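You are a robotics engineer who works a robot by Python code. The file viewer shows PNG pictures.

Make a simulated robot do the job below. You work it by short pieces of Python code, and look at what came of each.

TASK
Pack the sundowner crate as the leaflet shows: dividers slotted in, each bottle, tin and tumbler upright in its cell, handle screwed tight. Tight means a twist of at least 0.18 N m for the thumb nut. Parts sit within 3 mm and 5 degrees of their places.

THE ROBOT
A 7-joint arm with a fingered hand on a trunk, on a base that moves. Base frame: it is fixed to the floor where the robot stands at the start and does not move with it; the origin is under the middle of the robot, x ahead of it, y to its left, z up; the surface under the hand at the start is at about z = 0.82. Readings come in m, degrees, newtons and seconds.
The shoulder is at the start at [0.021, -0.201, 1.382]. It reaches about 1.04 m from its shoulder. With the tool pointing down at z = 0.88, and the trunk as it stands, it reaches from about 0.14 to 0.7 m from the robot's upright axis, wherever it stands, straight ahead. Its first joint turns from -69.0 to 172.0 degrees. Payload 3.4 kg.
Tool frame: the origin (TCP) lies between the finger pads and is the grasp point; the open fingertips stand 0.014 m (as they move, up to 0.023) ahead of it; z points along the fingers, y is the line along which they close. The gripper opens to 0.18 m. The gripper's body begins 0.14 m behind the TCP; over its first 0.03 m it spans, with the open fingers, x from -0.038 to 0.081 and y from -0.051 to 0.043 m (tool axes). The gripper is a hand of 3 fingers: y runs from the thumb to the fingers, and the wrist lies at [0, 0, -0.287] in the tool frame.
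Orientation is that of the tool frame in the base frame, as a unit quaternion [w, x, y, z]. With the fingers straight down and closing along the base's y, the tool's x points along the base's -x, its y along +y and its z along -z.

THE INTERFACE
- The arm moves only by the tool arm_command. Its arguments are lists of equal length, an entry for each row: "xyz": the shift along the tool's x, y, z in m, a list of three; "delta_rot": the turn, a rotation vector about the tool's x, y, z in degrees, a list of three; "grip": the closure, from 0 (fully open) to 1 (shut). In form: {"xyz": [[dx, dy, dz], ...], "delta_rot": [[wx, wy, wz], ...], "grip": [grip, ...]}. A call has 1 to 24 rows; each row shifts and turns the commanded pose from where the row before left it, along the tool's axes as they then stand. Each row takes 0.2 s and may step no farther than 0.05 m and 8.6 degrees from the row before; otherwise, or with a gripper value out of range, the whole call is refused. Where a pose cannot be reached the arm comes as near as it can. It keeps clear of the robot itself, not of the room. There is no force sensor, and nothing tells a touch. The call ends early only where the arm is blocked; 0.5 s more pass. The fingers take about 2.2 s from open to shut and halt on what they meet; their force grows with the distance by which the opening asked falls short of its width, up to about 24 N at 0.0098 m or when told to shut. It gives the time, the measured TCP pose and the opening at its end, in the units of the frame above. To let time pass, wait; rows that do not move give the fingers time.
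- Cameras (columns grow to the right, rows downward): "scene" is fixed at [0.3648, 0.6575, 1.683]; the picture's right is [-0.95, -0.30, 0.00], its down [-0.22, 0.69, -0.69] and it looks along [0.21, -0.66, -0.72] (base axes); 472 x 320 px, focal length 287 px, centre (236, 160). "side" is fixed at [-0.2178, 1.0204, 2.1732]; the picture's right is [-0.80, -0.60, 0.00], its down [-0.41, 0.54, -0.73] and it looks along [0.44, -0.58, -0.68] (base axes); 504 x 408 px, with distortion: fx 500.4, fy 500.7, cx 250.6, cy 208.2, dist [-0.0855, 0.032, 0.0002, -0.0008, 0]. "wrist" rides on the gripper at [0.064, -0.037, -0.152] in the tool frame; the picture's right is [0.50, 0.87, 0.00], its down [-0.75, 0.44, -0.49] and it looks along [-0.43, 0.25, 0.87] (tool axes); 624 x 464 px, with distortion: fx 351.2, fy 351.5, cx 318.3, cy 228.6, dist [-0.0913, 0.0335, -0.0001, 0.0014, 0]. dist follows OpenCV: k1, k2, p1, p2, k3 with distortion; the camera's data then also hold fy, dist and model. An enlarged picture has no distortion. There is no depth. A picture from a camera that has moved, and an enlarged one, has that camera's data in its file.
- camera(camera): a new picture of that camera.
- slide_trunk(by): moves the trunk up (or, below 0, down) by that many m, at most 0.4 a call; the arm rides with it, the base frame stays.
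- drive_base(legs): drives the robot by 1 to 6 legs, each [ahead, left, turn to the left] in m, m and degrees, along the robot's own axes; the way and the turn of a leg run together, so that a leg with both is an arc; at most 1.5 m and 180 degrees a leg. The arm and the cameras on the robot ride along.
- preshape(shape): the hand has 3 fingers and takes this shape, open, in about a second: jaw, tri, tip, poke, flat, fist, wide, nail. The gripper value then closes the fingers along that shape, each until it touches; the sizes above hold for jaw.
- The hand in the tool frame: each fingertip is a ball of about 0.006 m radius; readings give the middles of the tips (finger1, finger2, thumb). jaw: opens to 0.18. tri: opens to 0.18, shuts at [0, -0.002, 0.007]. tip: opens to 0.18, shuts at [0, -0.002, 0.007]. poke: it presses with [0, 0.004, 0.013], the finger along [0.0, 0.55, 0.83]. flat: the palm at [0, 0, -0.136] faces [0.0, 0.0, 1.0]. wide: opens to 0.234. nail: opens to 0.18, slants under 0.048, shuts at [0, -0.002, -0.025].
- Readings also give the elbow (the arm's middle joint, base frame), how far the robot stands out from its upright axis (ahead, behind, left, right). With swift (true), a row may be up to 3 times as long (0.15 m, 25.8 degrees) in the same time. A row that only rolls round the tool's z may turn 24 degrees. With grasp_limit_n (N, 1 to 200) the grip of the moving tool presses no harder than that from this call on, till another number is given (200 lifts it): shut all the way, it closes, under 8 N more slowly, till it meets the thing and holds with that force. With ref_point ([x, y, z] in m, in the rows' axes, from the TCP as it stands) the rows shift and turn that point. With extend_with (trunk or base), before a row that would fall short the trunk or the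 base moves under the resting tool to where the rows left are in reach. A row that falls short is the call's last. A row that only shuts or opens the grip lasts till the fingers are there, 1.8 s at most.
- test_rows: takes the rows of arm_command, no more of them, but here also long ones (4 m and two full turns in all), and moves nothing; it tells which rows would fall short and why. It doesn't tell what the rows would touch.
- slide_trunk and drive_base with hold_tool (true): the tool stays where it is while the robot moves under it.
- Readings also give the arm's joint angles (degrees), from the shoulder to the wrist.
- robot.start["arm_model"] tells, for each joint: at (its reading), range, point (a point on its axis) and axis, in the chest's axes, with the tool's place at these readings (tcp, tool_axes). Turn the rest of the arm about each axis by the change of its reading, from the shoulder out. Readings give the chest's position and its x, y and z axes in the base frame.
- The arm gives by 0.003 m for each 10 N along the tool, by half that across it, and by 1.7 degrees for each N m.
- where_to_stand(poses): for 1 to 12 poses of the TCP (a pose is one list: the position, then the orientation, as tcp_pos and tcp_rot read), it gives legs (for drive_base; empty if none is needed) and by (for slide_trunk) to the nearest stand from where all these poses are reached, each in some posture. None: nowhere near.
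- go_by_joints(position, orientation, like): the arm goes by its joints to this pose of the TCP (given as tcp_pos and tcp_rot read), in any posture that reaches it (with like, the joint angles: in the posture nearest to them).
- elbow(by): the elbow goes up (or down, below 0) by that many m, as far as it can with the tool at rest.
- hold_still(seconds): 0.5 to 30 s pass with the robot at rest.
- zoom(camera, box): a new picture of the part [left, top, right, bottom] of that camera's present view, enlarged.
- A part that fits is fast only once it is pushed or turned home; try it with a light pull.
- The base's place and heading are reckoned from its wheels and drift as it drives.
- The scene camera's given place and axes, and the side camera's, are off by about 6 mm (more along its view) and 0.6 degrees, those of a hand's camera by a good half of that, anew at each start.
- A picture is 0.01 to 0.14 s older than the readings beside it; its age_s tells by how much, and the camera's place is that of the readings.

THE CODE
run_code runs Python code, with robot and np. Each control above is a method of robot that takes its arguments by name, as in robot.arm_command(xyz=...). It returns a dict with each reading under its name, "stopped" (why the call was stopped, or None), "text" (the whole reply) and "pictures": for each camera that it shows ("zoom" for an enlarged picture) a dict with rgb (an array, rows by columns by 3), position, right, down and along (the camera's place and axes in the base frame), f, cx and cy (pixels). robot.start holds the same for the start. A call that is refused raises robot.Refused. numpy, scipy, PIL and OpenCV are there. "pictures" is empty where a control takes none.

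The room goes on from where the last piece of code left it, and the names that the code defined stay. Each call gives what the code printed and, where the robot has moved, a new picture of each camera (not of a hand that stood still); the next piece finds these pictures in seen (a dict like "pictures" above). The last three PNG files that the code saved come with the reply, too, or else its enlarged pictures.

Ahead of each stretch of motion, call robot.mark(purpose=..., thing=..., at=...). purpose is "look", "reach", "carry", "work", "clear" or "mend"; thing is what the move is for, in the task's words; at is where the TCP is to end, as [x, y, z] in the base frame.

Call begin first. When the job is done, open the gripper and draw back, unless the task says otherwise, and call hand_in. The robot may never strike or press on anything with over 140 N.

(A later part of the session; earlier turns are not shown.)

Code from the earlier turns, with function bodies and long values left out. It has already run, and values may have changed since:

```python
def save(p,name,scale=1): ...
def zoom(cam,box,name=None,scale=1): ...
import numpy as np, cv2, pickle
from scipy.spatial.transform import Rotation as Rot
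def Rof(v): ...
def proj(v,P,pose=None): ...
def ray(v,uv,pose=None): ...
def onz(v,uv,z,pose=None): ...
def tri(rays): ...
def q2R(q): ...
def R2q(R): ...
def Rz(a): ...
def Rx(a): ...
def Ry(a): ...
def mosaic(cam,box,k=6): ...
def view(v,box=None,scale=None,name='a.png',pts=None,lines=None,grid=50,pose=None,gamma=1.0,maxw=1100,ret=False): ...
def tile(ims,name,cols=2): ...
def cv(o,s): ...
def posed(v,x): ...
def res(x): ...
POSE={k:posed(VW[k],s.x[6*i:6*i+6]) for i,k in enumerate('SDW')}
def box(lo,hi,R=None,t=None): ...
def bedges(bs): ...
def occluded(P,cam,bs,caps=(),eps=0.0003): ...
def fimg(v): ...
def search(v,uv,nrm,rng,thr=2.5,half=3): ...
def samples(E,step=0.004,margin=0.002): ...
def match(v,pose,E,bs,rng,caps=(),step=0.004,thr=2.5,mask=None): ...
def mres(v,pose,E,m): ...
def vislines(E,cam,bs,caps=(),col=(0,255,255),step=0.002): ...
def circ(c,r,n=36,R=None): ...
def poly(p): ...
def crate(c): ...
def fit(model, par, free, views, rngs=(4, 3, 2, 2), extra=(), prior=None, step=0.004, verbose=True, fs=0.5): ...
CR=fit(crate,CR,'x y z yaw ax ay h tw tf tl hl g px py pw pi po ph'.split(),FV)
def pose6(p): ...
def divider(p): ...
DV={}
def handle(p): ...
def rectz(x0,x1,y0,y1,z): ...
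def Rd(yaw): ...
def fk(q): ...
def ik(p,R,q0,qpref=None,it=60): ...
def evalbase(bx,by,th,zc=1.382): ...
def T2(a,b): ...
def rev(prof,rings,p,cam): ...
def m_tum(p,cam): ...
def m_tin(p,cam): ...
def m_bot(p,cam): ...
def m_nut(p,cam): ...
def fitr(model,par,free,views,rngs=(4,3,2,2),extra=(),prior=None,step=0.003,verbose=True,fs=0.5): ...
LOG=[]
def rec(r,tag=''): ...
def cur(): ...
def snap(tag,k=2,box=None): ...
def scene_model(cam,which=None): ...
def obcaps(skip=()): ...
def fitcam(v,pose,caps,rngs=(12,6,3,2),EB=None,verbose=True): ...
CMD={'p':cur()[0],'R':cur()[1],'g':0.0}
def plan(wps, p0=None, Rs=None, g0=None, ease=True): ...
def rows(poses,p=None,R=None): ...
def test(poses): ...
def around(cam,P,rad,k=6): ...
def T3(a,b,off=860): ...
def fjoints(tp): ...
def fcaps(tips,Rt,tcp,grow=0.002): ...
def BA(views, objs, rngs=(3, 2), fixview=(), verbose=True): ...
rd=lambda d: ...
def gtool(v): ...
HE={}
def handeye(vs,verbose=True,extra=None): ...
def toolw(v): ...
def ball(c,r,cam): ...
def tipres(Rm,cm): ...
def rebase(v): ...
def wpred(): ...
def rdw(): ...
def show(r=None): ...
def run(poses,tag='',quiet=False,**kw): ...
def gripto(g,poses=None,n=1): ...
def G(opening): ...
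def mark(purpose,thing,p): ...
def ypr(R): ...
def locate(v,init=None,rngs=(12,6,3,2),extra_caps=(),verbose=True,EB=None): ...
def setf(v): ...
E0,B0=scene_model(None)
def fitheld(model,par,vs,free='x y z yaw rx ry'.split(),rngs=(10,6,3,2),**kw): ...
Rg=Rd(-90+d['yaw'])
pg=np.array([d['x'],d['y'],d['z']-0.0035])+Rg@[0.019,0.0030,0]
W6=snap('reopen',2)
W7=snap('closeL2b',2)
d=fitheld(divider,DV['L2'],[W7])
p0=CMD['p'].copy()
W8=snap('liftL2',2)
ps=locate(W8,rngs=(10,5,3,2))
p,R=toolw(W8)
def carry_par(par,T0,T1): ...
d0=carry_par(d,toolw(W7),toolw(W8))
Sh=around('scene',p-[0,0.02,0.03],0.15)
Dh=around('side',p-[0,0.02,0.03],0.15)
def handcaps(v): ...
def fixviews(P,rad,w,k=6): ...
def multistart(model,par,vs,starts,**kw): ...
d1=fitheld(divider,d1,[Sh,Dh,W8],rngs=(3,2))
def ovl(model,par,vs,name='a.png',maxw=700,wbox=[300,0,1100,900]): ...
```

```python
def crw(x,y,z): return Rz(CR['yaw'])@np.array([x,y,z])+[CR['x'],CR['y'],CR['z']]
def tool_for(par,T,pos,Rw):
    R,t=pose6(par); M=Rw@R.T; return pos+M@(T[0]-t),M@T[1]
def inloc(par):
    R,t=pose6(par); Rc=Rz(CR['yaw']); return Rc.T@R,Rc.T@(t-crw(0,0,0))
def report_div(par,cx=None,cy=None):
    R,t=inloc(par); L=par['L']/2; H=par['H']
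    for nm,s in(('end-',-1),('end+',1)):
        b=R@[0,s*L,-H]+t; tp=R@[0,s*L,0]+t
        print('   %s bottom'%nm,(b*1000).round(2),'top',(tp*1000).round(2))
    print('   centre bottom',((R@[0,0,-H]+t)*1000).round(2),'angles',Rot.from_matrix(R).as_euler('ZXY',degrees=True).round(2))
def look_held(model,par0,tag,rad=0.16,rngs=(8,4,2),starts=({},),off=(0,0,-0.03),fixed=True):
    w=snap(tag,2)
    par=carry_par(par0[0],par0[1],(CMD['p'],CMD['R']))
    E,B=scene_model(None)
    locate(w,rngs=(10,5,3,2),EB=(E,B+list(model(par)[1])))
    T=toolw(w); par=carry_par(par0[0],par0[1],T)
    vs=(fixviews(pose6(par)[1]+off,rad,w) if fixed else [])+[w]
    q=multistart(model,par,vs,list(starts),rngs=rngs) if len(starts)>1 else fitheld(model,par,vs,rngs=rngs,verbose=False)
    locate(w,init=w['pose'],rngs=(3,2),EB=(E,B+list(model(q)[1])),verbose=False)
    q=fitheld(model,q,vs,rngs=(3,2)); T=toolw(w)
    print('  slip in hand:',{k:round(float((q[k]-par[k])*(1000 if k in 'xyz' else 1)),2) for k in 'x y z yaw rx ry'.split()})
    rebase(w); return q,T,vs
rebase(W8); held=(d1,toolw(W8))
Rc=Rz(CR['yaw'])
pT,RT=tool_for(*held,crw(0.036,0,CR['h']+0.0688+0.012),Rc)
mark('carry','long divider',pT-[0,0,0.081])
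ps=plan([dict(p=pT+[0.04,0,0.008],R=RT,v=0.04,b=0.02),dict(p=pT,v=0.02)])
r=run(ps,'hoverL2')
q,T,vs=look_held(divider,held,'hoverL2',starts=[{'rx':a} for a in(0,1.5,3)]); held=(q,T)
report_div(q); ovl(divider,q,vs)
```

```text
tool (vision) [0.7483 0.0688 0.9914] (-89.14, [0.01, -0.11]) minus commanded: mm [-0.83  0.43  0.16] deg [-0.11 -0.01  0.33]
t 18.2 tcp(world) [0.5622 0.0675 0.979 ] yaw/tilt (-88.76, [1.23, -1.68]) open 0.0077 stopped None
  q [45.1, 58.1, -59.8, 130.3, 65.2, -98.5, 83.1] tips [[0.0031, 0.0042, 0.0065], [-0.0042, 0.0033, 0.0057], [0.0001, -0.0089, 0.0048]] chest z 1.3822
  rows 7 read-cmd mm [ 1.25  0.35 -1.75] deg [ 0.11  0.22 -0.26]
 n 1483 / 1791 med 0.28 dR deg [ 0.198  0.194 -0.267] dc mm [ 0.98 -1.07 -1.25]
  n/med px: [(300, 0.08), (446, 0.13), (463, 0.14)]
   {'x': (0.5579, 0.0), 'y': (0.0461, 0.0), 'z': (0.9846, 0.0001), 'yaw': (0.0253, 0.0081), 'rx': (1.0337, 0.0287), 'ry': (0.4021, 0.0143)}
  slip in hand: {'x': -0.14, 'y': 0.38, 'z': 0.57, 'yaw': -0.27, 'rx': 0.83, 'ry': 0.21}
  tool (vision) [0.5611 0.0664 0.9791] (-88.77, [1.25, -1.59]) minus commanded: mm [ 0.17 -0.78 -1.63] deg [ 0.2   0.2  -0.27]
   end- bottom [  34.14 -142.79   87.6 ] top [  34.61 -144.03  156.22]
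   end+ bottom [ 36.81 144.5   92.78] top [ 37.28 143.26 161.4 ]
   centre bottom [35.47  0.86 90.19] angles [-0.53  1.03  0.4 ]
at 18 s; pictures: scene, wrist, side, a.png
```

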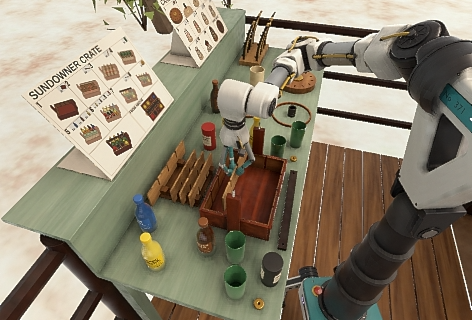

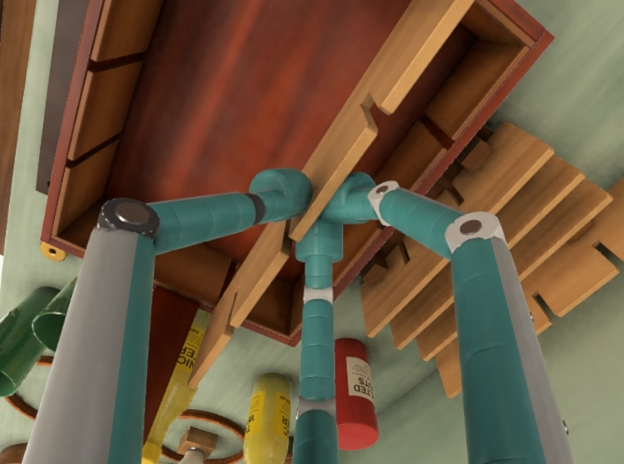

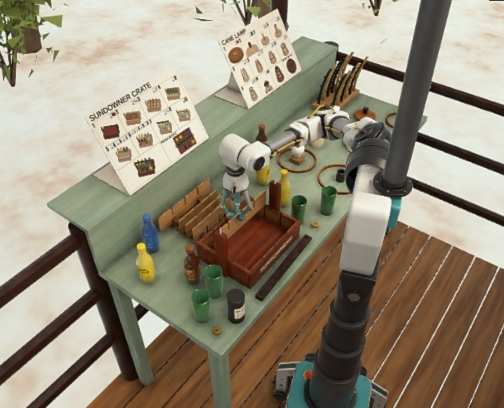

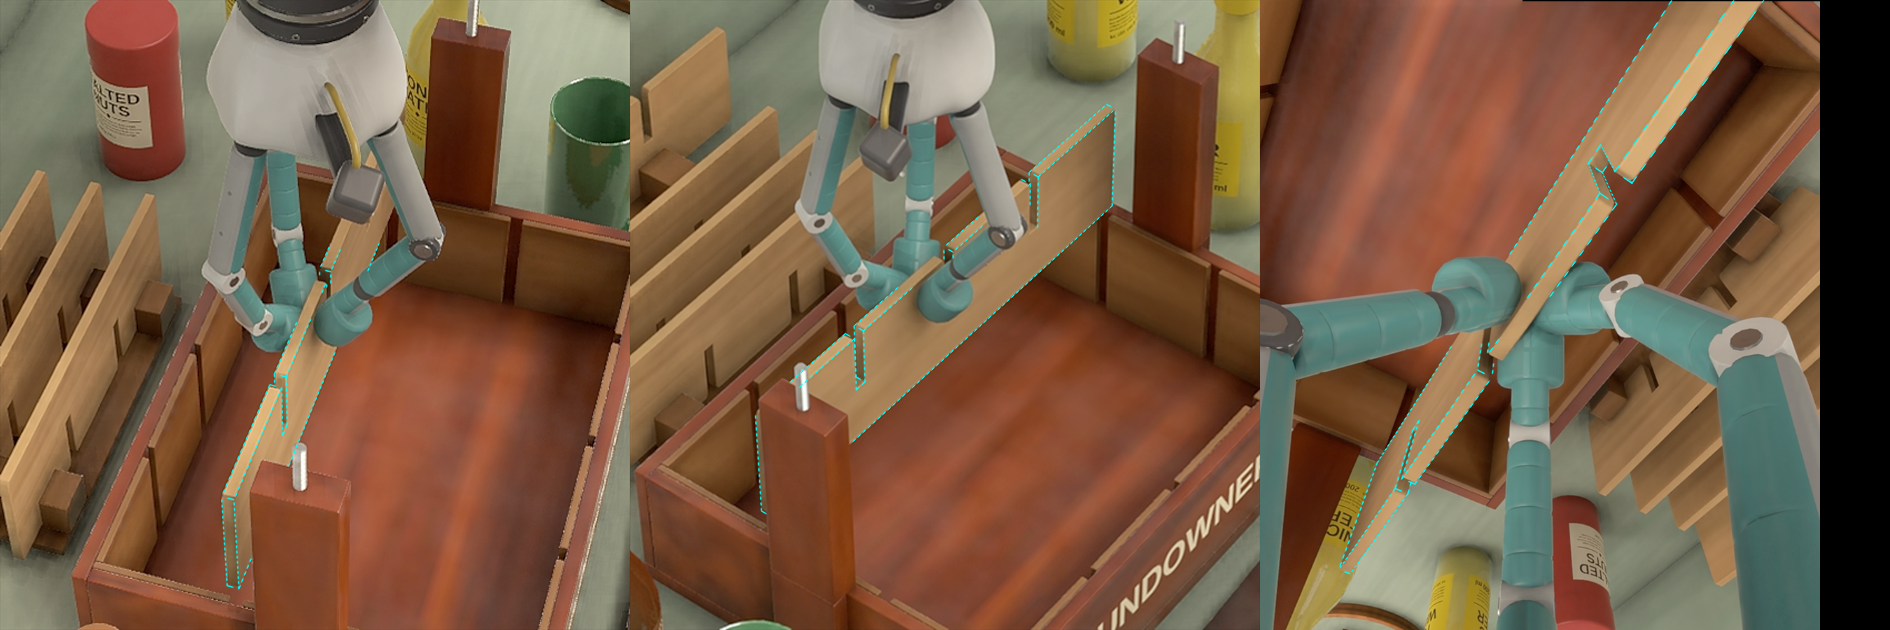

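```python
pT,RT=tool_for(*held,crw(0.036,0,0.0795+0.0688),Rc@Rx(-0.4))
pT=pT+Rc@[0,0.0002,0]
ps=plan([dict(p=pT,R=RT,v=0.006)])
r=run(ps,'rimL2')
q,T,vs=look_held(divider,held,'rimL2'); held=(q,T)
report_div(q); ovl(divider,q,vs)
```

```text
t 19.2 tcp(world) [0.5623 0.0677 0.9679] yaw/tilt (-88.19, [1.98, -3.21]) open 0.0077 stopped None
  q [44.6, 57.0, -61.4, 129.8, 62.6, -99.1, 83.0] tips [[0.0031, 0.0042, 0.0065], [-0.0042, 0.0033, 0.0057], [0.0001, -0.0089, 0.0048]] chest z 1.3822
  rows 3 read-cmd mm [ 1.28  0.85 -0.22] deg [-0.2  -0.3   0.04]
 n 1457 / 1764 med 0.3 dR deg [ 0.034 -0.254  0.121] dc mm [-1.12 -0.13 -0.33]
  n/med px: [(280, 0.13), (445, 0.15), (463, 0.13)]
   {'x': (0.5576, 0.0), 'y': (0.0467, 0.0), 'z': (0.9738, 0.0001), 'yaw': (0.6334, 0.009), 'rx': (-0.2329, 0.031), 'ry': (-0.2293, 0.0144)}
  slip in hand: {'x': -0.01, 'y': -0.02, 'z': -0.02, 'yaw': -0.04, 'rx': 0.14, 'ry': 0.02}
  tool (vision) [0.5607 0.0669 0.9679] (-88.12, [1.94, -2.97]) minus commanded: mm [-0.34  0.05 -0.18] deg [ 0.03 -0.26  0.12]
   end- bottom [  36.14 -143.74   80.02] top [  35.86 -143.46  148.65]
   end+ bottom [ 35.76 143.61  78.86] top [ 35.48 143.89 147.49]
   centre bottom [35.95 -0.06 79.44] angles [ 0.08 -0.23 -0.23]
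at 19 s; pictures: scene, wrist, side, a.png
```

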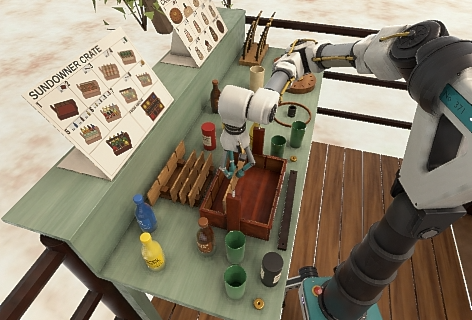

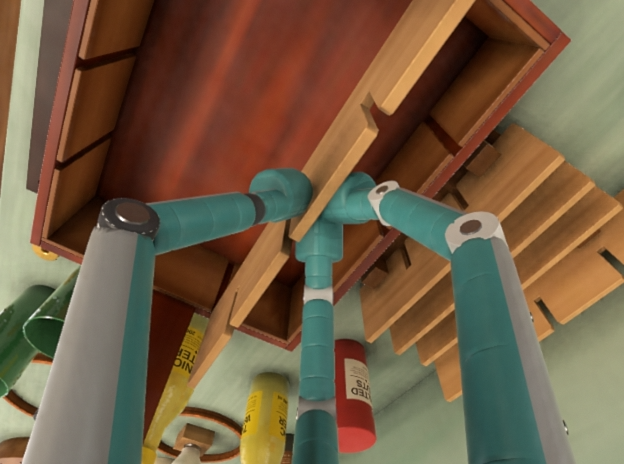

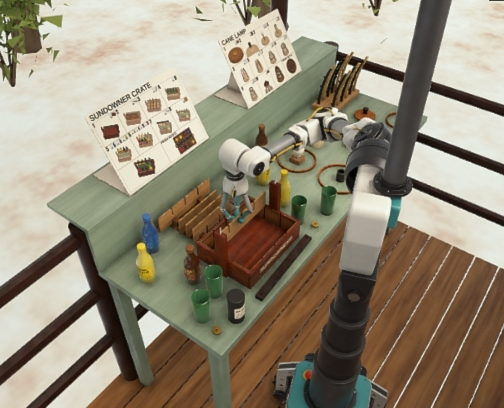

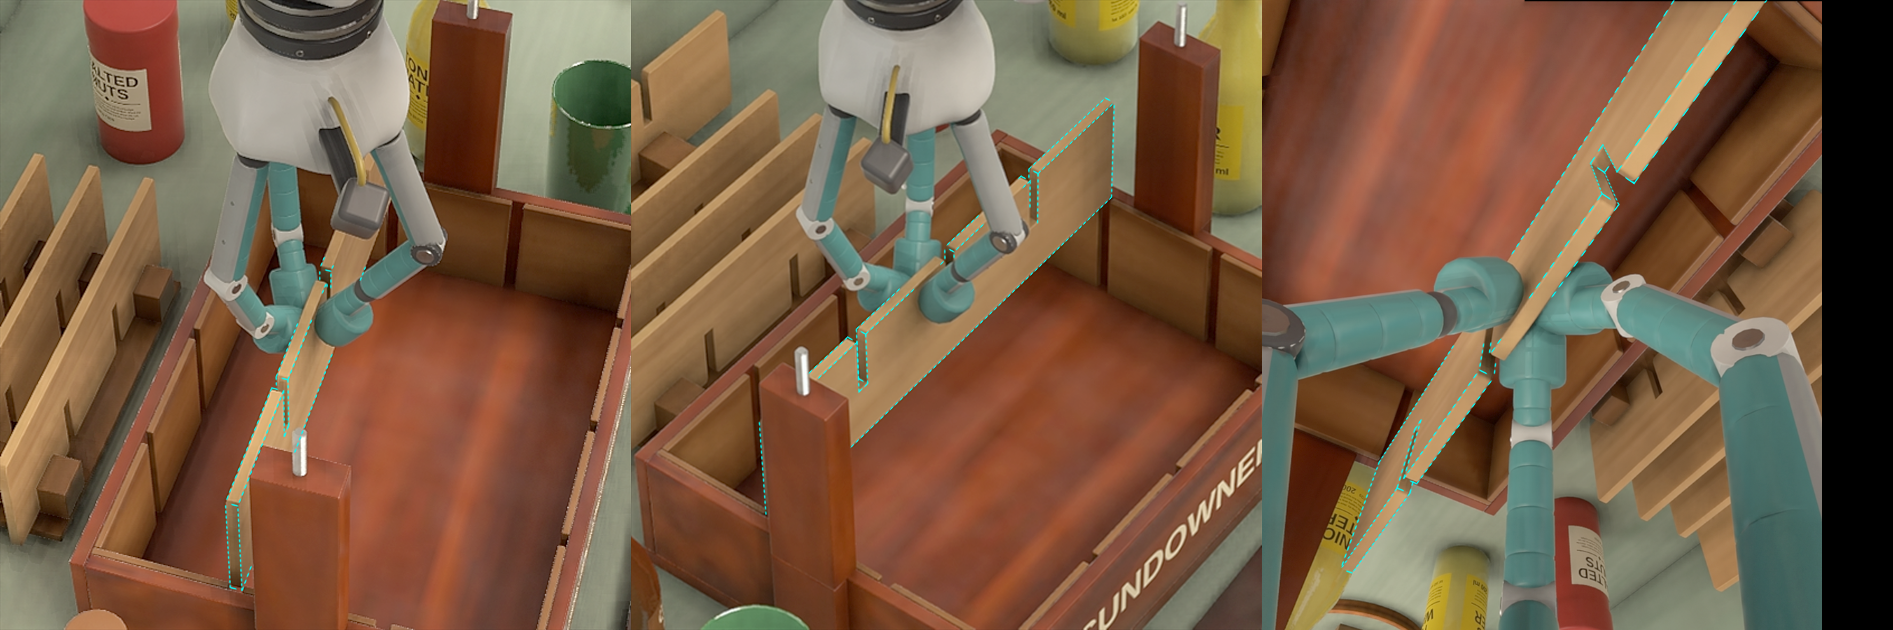

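```python
ps=plan([dict(p=CMD['p']+[0.0001,0,-0.014],v=0.005)])
r=run(ps,'inL2')
q,T,vs=look_held(divider,held,'inL2'); held=(q,T)
report_div(q); ovl(divider,q,vs)
```

```text
t 20.3 tcp(world) [0.5626 0.0681 0.9562] yaw/tilt (-88.11, [1.98, -3.2]) open 0.0077 stopped None
  q [43.5, 56.9, -62.1, 128.9, 61.0, -97.7, 82.5] tips [[0.0031, 0.0042, 0.0065], [-0.0042, 0.0033, 0.0057], [0.0001, -0.0089, 0.0048]] chest z 1.3823
  rows 4 read-cmd mm [1.81 1.21 2.26] deg [-0.23 -0.04 -0.  ]
 n 1401 / 1721 med 0.29 dR deg [ 0.04  -0.026  0.041] dc mm [ 0.21 -0.61  0.99]
  n/med px: [(249, 0.16), (428, 0.1), (464, 0.12)]
   {'x': (0.5581, 0.0), 'y': (0.0463, 0.0), 'z': (0.9607, 0.0001), 'yaw': (0.568, 0.0088), 'rx': (-0.5115, 0.0307), 'ry': (-0.1201, 0.0144)}
  slip in hand: {'x': 0.06, 'y': 0.11, 'z': -0.07, 'yaw': -0.11, 'rx': -0.32, 'ry': 0.14}
  tool (vision) [0.5611 0.0664 0.9549] (-88.08, [1.97, -2.93]) minus commanded: mm [ 0.33 -0.47  0.96] deg [ 0.04 -0.03  0.04]
   end- bottom [  36.34 -144.44   67.59] top [  36.2  -143.83  136.22]
   end+ bottom [ 36.29 142.9   65.02] top [ 36.15 143.51 133.65]
   centre bottom [36.32 -0.77 66.31] angles [ 0.01 -0.51 -0.12]
at 20 s; pictures: scene, wrist, side, a.png
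```

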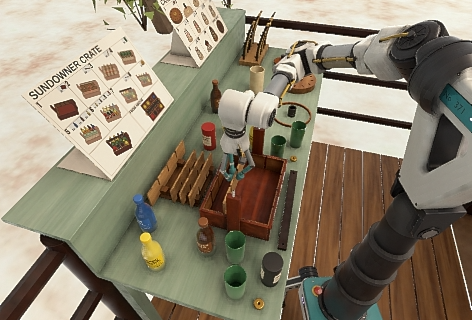

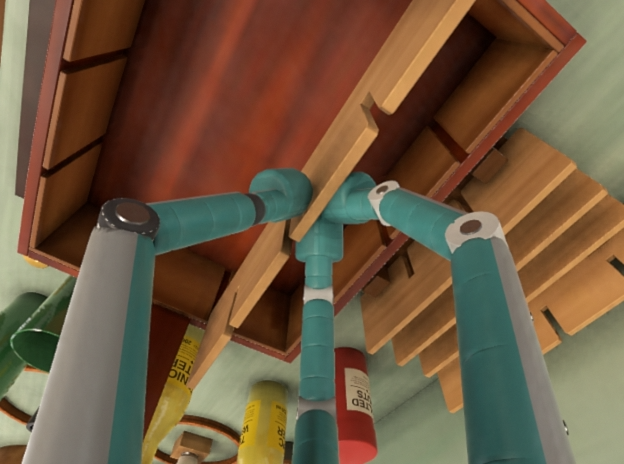

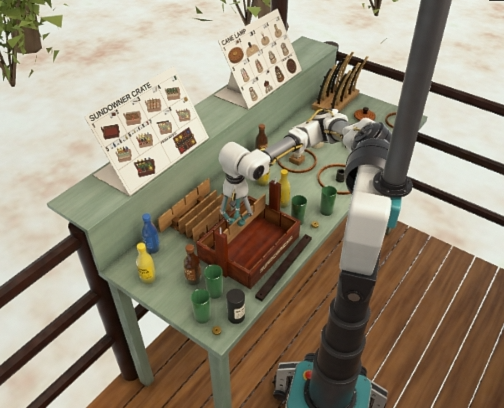

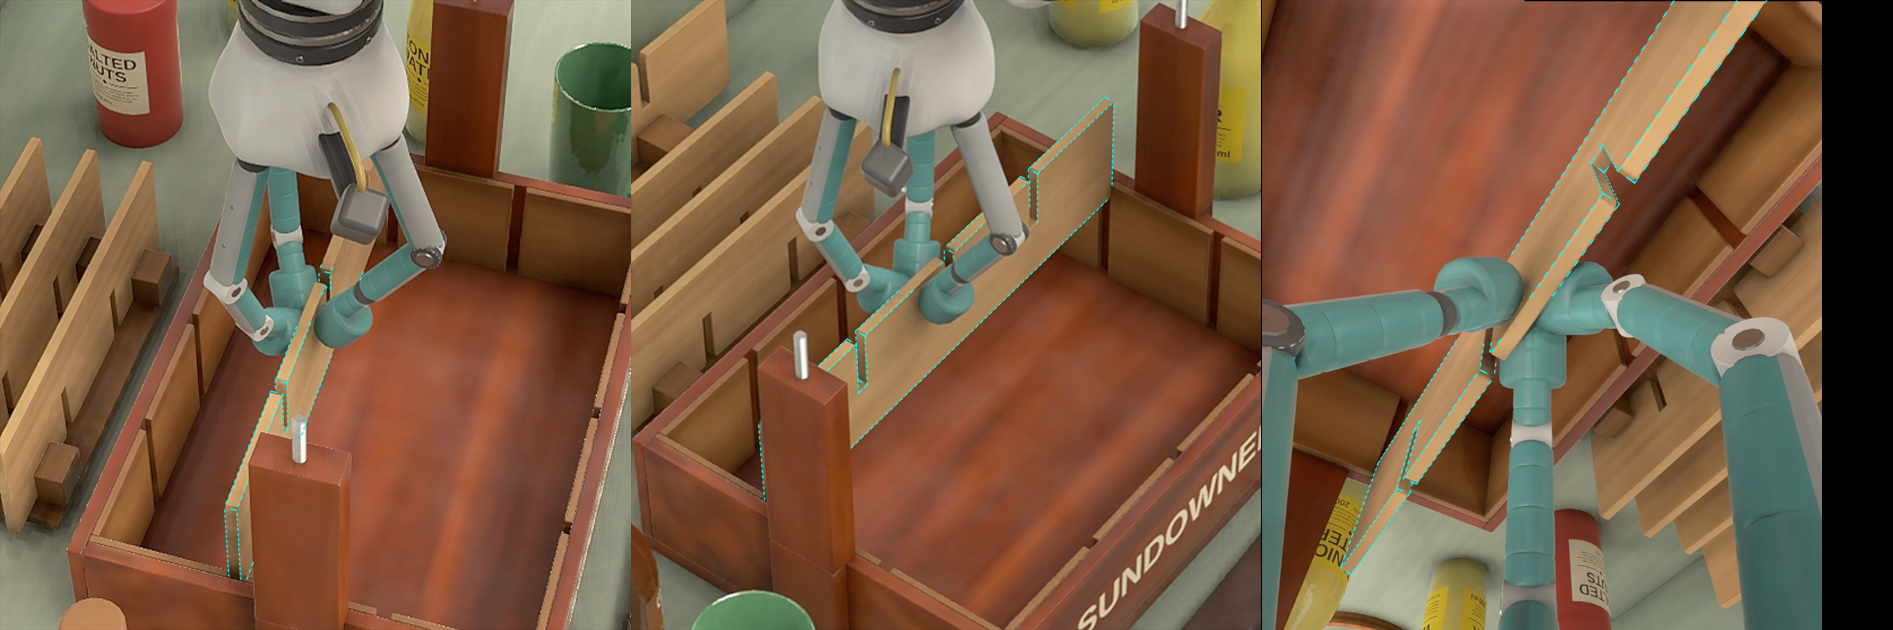

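```python
pT,RT=tool_for(*held,crw(0.036,0,0.010+0.0686),Rc)
mark('work','long divider',pT)
ps=plan([dict(p=pT+[0,0,0.045],R=RT,v=0.008,b=0.002),dict(p=pT+[0,0,0.006],v=0.012,b=0.002),dict(p=pT+[0,0,-0.0012],v=0.005)])
r=run(ps,'homeL2')
q,T,vs=look_held(divider,held,'homeL2'); held=(q,T)
report_div(q); ovl(divider,q,vs)
c2=fit(crate,CR,'x y z yaw'.split(),[(v,v['pose'],v['caps']) for v in vs[:2]],extra=divider(q)[1])
```

```text
t 22.3 tcp(world) [0.5625 0.0676 0.905 ] yaw/tilt (-88.03, [1.98, -2.88]) open 0.0088 stopped None
  q [40.6, 56.0, -65.9, 124.5, 55.8, -92.0, 80.9] tips [[0.0031, 0.0042, 0.0065], [-0.0042, 0.0041, 0.0053], [0.0001, -0.0089, 0.0048]] chest z 1.382
  rows 8 read-cmd mm [1.56 0.98 7.47] deg [-0.46 -0.13  0.06]
 n 543 / 1148 med 0.63 dR deg [ 0.748 -0.01   0.017] dc mm [-0.18 -2.66  3.04]
  n/med px: [(69, 0.67), (70, 0.75), (111, 0.53)]
   {'x': (0.5564, 0.0001), 'y': (0.0457, 0.0001), 'z': (0.9055, 0.0002), 'yaw': (0.7721, 0.0332), 'rx': (-0.7237, 0.1168), 'ry': (-2.2852, 0.0587)}
  slip in hand: {'x': -1.43, 'y': 0.06, 'z': 0.51, 'yaw': 0.2, 'rx': -1.47, 'ry': -2.27}
  tool (vision) [0.5608 0.0659 0.8996] (-88.09, [1.86, -1.68]) minus commanded: mm [-0.14 -0.77  2.14] deg [ 0.75 -0.02  0.02]
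   end- bottom [  37.71 -145.28   13.01] top [  34.97 -144.42   81.58]
   end+ bottom [ 36.64 142.05   9.38] top [ 33.9  142.9   77.95]
   centre bottom [37.17 -1.62 11.19] angles [ 0.21 -0.72 -2.29]
  n/med px: [(842, 0.34), (809, 0.32)]
   {'x': (0.5218, 0.0), 'y': (0.0462, 0.0001), 'z': (0.826, 0.0001), 'yaw': (0.5351, 0.0074)}
at 22 s; pictures: scene, wrist, side, a.png
```

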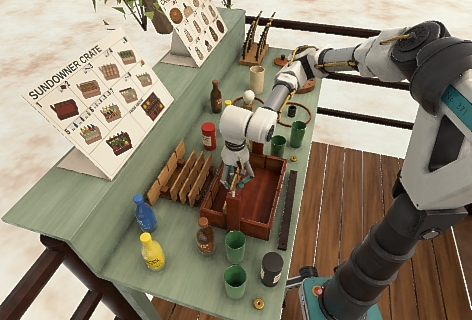

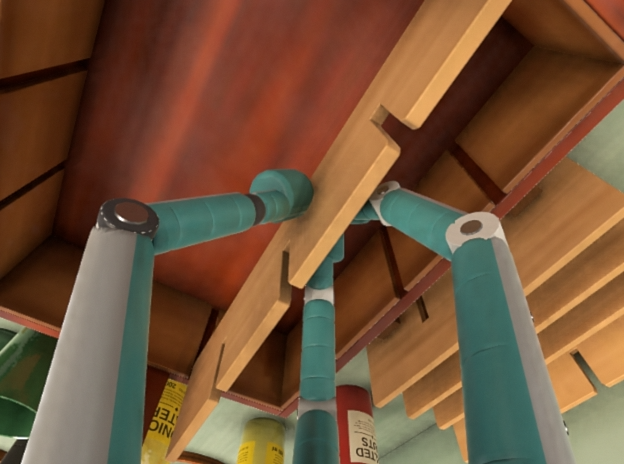

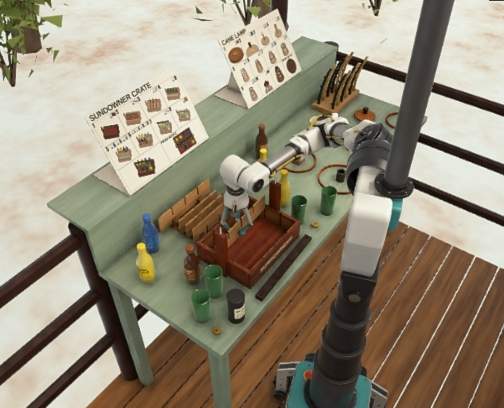

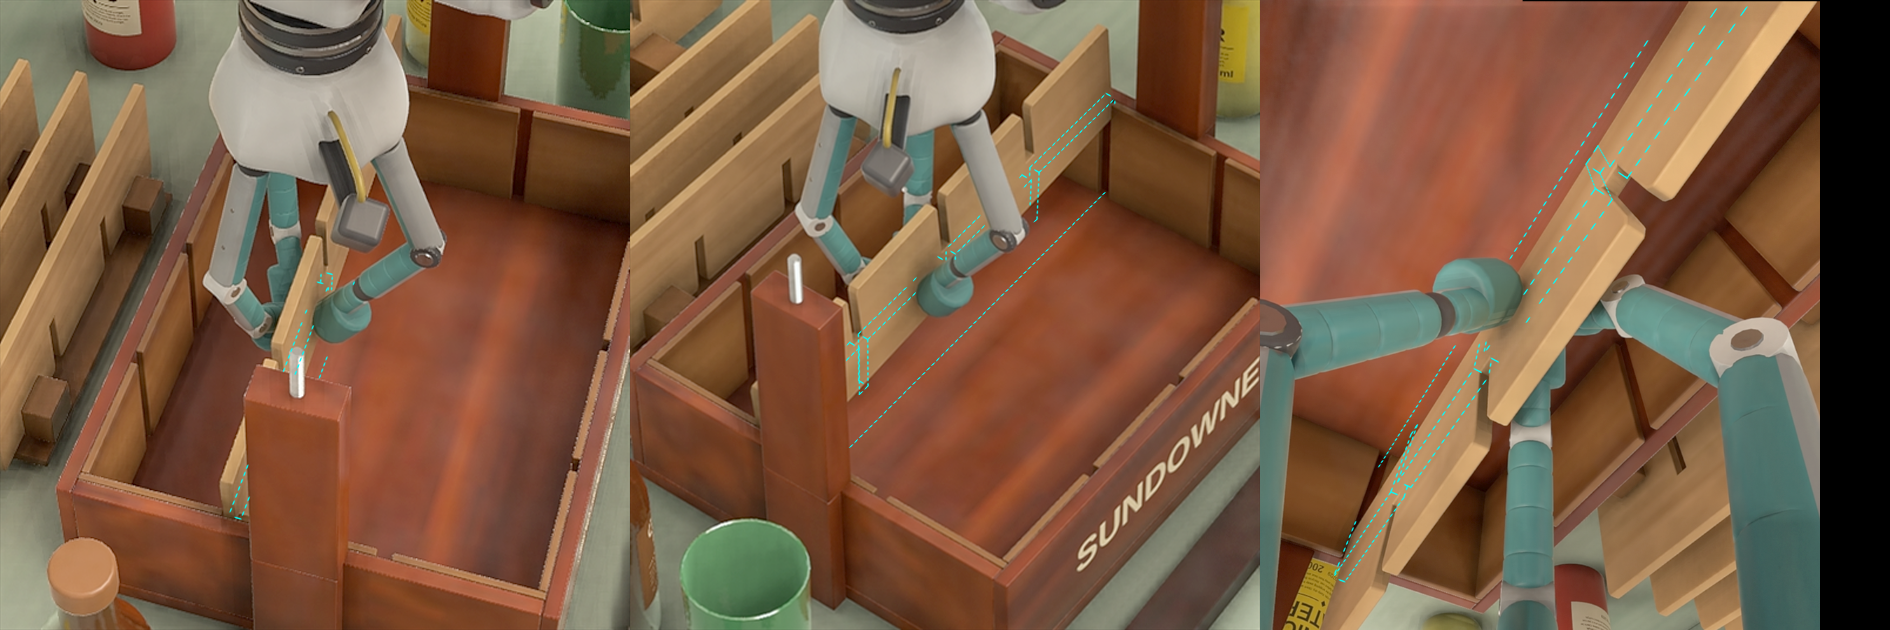

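```python
w=vs[2]
base=dict(q); base.update(x=crw(0.036,0,0)[0],y=crw(0.036,0,0)[1],yaw=CR['yaw'],rx=0,ry=0,z=0.94)
q2=multistart(divider,base,vs[:2],[{'z':z,'rx':a} for z in(-0.008,0,0.008) for a in(-6,-4,-2,0)],rngs=(8,4,2))
q2=fitheld(divider,q2,vs[:2],rngs=(3,2))
E,B=scene_model(None)
p,R=rdw()
locate(w,init=(R@HE['Rm'],p+R@HE['cm']),rngs=(10,5,3,2),EB=(E,B+list(divider(q2)[1])))
print(toolw(w)[0],ypr(toolw(w)[1]))
q2=fitheld(divider,q2,vs,rngs=(3,2))
report_div(q2); ovl(divider,q2,vs)
z1=around('side',crw(0.036,-0.144,0.08),0.03); z2=around('scene',crw(0.036,0.144,0.08),0.03); z3=around('scene',crw(0.036,-0.144,0.08),0.03)
tile([view(z,ret=True,gamma=0.6,grid=0,scale=2.2,box=[z['rgb'].shape[1]/2-130,z['rgb'].shape[0]/2-130,z['rgb'].shape[1]/2+130,z['rgb'].shape[0]/2+130]) for z in(z1,z2,z3)],'b.png',3)
```

```text
n/med px: [(158, 0.11), (432, 0.1)]
   {'x': (0.558, 0.0001), 'y': (0.0511, 0.0001), 'z': (0.9479, 0.0001), 'yaw': (0.7499, 0.0197), 'rx': (-5.1698, 0.0458), 'ry': (0.1861, 0.0383)}
 n 911 / 1196 med 0.41 dR deg [ 0.173  0.056 -0.029] dc mm [-1.61 -1.69  0.57]
[0.5607 0.0664 0.9053] (-88.06, [1.92, -2.71])
  n/med px: [(161, 0.23), (428, 0.16), (512, 0.12)]
   {'x': (0.5582, 0.0), 'y': (0.0507, 0.0), 'z': (0.9476, 0.0001), 'yaw': (0.741, 0.0094), 'rx': (-5.2379, 0.0273), 'ry': (0.3125, 0.0147)}
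   end- bottom [  36.43 -145.07   66.59] top [  36.79 -138.81  134.93]
   end+ bottom [ 35.52 141.08  40.36] top [ 35.87 147.34 108.7 ]
   centre bottom [35.98 -2.   53.47] angles [ 0.18 -5.24  0.31]
at 22 s; pictures: a.png, b.png
```

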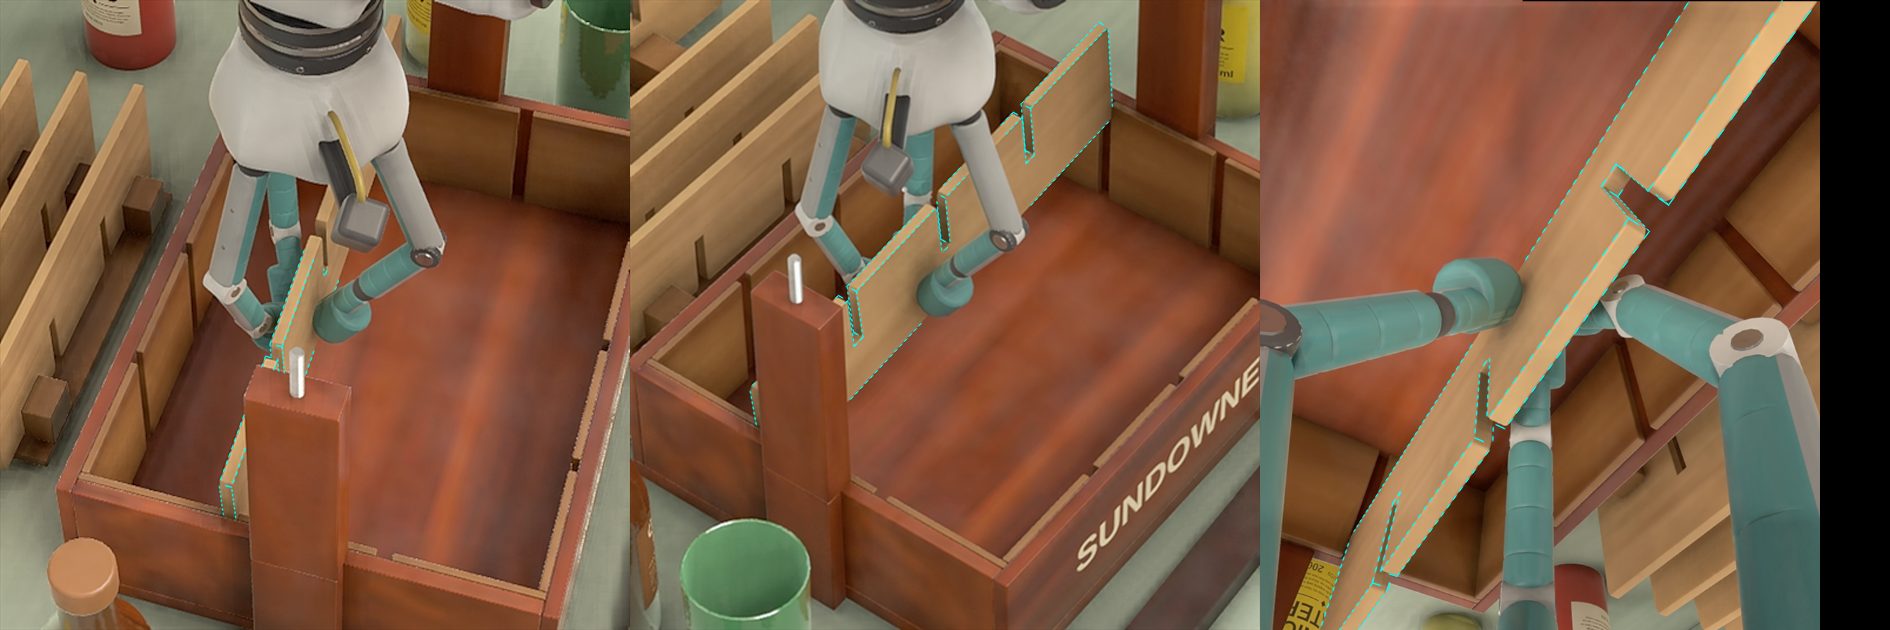

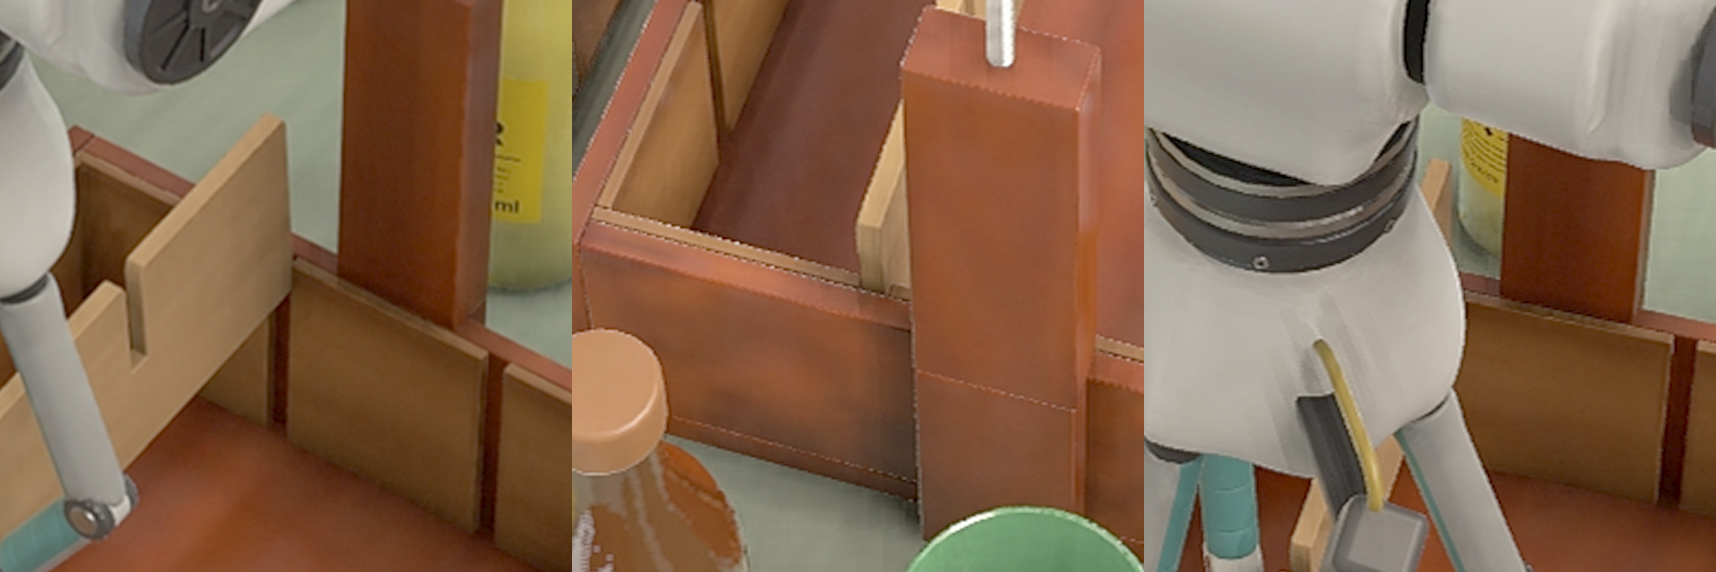

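```python
CMD['p'],CMD['R'],_=LOG[-1][1]['cmd']; CMD['p']=CMD['p'].copy()
Rd_,td_=pose6(q2)
tip=td_+Rd_@[0,-0.108,-0.011]
Rg=Rd(-90+CR['yaw']); pg=tip+Rg@[0,0.003,-0.007]
print(pg,Rc.T@(tip-crw(0,0,0)))
mark('mend','long divider',pg)
ps=[(CMD['p']+[0,0,0.006],CMD['R'],G(0.032))]*1
ps+=gripto(G(0.032),ps)
ps+=plan([dict(p=pg,R=Rg,g=G(0.028),v=0.035)],p0=ps[-1][0],g0=G(0.032))
r=run(ps,'regripL2')
w=snap('regripL2',2)
locate(w,rngs=(10,5,3,2),EB=(np.concatenate([E,divider(q2)[0]]),B+list(divider(q2)[1]))); rebase(w)
vs=fixviews(crw(0.036,0,0.09),0.16,w)+[w]
q3=fitheld(divider,q2,vs,rngs=(8,4,2)); report_div(q3); ovl(divider,q3,vs)
```

```text
[ 0.5626 -0.0578  0.9535] [ 0.0366 -0.1043  0.1207]
t 24.2 tcp(world) [ 0.5639 -0.0558  0.955 ] yaw/tilt (-89.41, [-0.24, -0.24]) open 0.0295 stopped None
  q [37.3, 77.6, -57.9, 130.1, 69.2, -81.9, 70.2] tips [[0.0176, 0.01, 0.0069], [-0.0175, 0.0104, 0.0073], [0.0001, -0.0214, 0.0075]] chest z 1.3811
  rows 7 read-cmd mm [1.31 2.01 1.56] deg [-0.24  0.24  0.03]
 n 1044 / 1242 med 0.34 dR deg [-0.057  0.193  0.145] dc mm [1.67 0.81 1.58]
  tool (vision) [ 0.5639 -0.057   0.955 ] (-89.3, [-0.2, -0.06]) minus commanded: mm [1.34 0.76 1.52] deg [-0.06  0.19  0.14]
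  n/med px: [(466, 0.13), (485, 0.12), (265, 0.07)]
   {'x': (0.558, 0.0), 'y': (0.051, 0.0), 'z': (0.9483, 0.0001), 'yaw': (0.7737, 0.0099), 'rx': (-5.1194, 0.0358), 'ry': (0.1792, 0.0148)}
   end- bottom [  36.44 -144.63   67.  ] top [  36.63 -138.5   135.36]
   end+ bottom [ 35.36 141.58  41.36] top [ 35.56 147.7  109.71]
   centre bottom [35.9  -1.52 54.18] angles [ 0.22 -5.12  0.18]
at 24 s; pictures: scene, wrist, side, a.png
```

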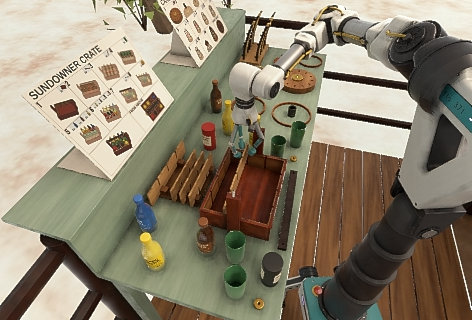

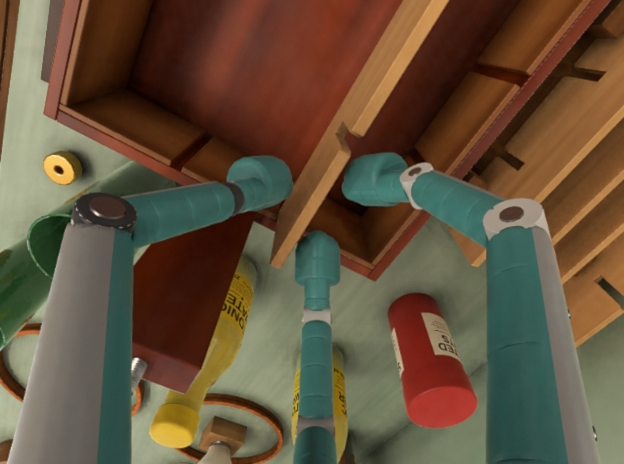

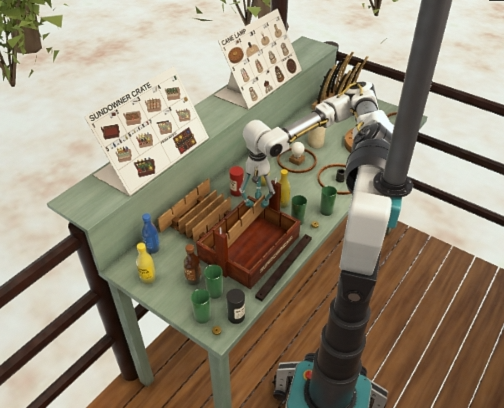

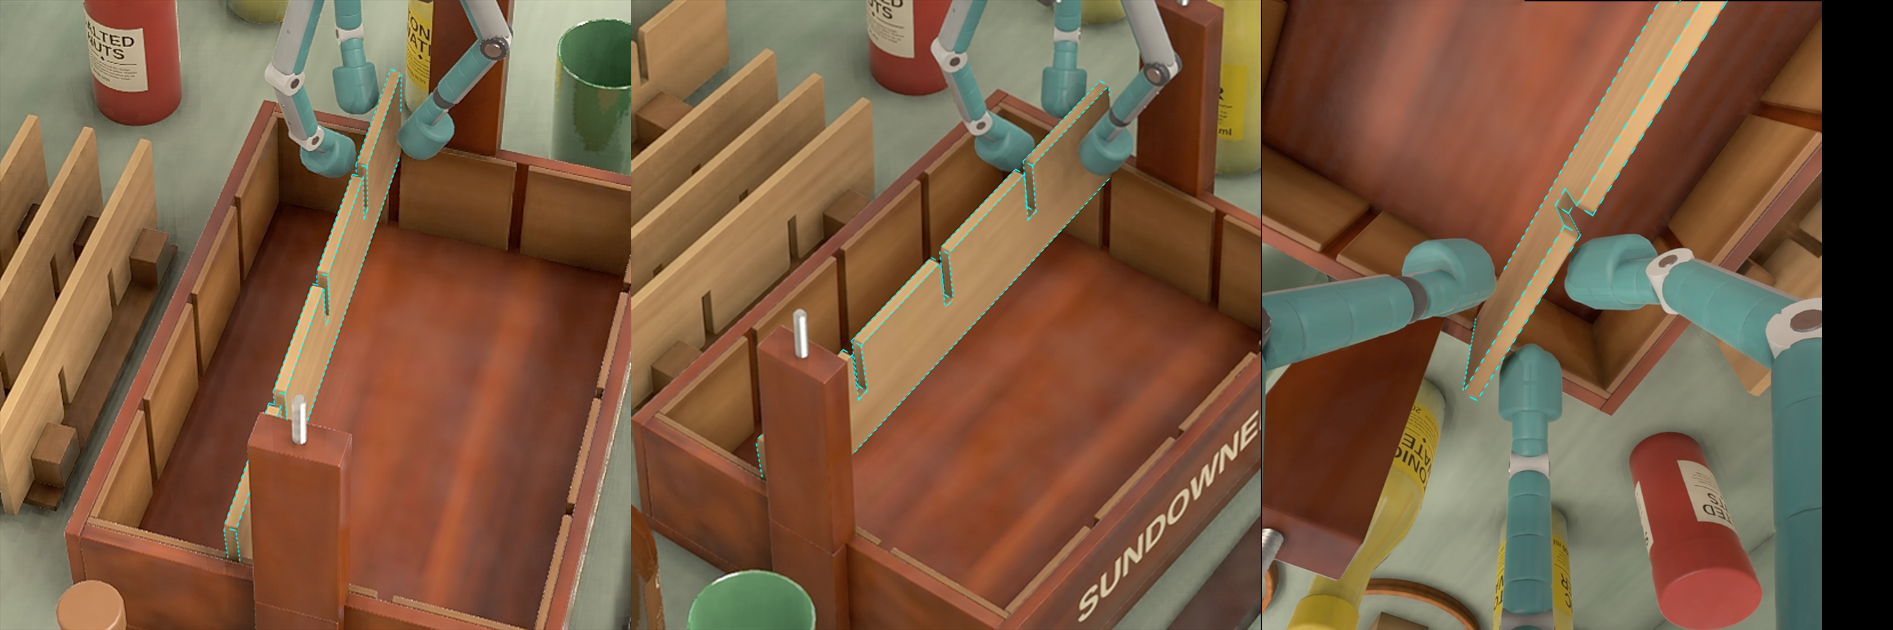

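```python
ps=[(pg+[0,0,0.0005],Rg,G(0.02))]; ps+=gripto(1.0,ps)
r=run(ps,'pinchL2c')
mark('work','long divider',crw(0.0393,-0.1083,0.098+0.007))
ps=plan([dict(p=crw(0.0393,-0.1075,0.098+0.007),v=0.005)])
r=run(ps,'levelL2')
w=snap('levelL2',2); p,R=rdw()
vs=fixviews(crw(0.036,0,0.09),0.16,vs[2])
base.update(z=0.93)
q4=multistart(divider,base,vs,[{'z':z,'rx':a} for z in(-0.016,-0.008,0,0.008,0.016) for a in(-5,-3,-1,1)],rngs=(8,4,2))
locate(w,init=(R@HE['Rm'],p+R@HE['cm']),rngs=(10,5,3,2),EB=(E,B+list(divider(q4)[1]))); print(toolw(w)[0],CMD['p'])
vs+=[w]; q4=fitheld(divider,q4,vs,rngs=(3,2)); report_div(q4); ovl(divider,q4,vs)
c2=fit(crate,CR,'x y z yaw'.split(),[(v,v['pose'],v['caps']) for v in vs[:2]],extra=divider(q4)[1])
```

```text
t 26.6 tcp(world) [ 0.5625 -0.0571  0.9527] yaw/tilt (-89.9, [0.32, -0.16]) open 0.0137 stopped None
  q [36.7, 78.2, -58.1, 130.8, 68.3, -81.0, 71.2] tips [[0.0055, 0.0027, 0.0043], [-0.0006, 0.0023, 0.0058], [-0.0001, -0.0095, 0.0052]] chest z 1.3823
  rows 2 read-cmd mm [-0.1   0.72 -1.24] deg [-0.15 -0.32 -0.45]
t 28.2 tcp(world) [ 0.5624 -0.0588  0.9321] yaw/tilt (-89.98, [0.4, 0.09]) open 0.014 stopped None
  q [34.8, 77.6, -59.3, 129.3, 65.9, -78.6, 70.9] tips [[0.0055, 0.0027, 0.0043], [-0.0002, 0.0024, 0.0045], [0.0003, -0.0101, 0.0045]] chest z 1.3823
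  rows 6 read-cmd mm [0.07 2.24 1.39] deg [ 0.09 -0.4  -0.54]
 n 733 / 883 med 0.35 dR deg [ 0.13  -0.044  0.113] dc mm [-0.92 -2.    0.32]
[ 0.5617 -0.0604  0.9323] [ 0.5623 -0.061   0.9308]
  n/med px: [(407, 0.14), (430, 0.13), (209, 0.15)]
   {'x': (0.5566, 0.0), 'y': (0.0489, 0.0), 'z': (0.9324, 0.0001), 'yaw': (0.4998, 0.0134), 'rx': (-2.671, 0.0458), 'ry': (-1.265, 0.0161)}
   end- bottom [  36.03 -144.28   44.8 ] top [  34.52 -141.08  113.34]
   end+ bottom [ 36.33 142.76  31.41] top [ 34.81 145.95  99.95]
   centre bottom [36.18 -0.76 38.11] angles [-0.06 -2.67 -1.26]
  n/med px: [(1086, 0.32), (1033, 0.34)]
   {'x': (0.5218, 0.0), 'y': (0.0463, 0.0), 'z': (0.8261, 0.0001), 'yaw': (0.5487, 0.0068)}
at 28 s; pictures: scene, wrist, side, a.png
```

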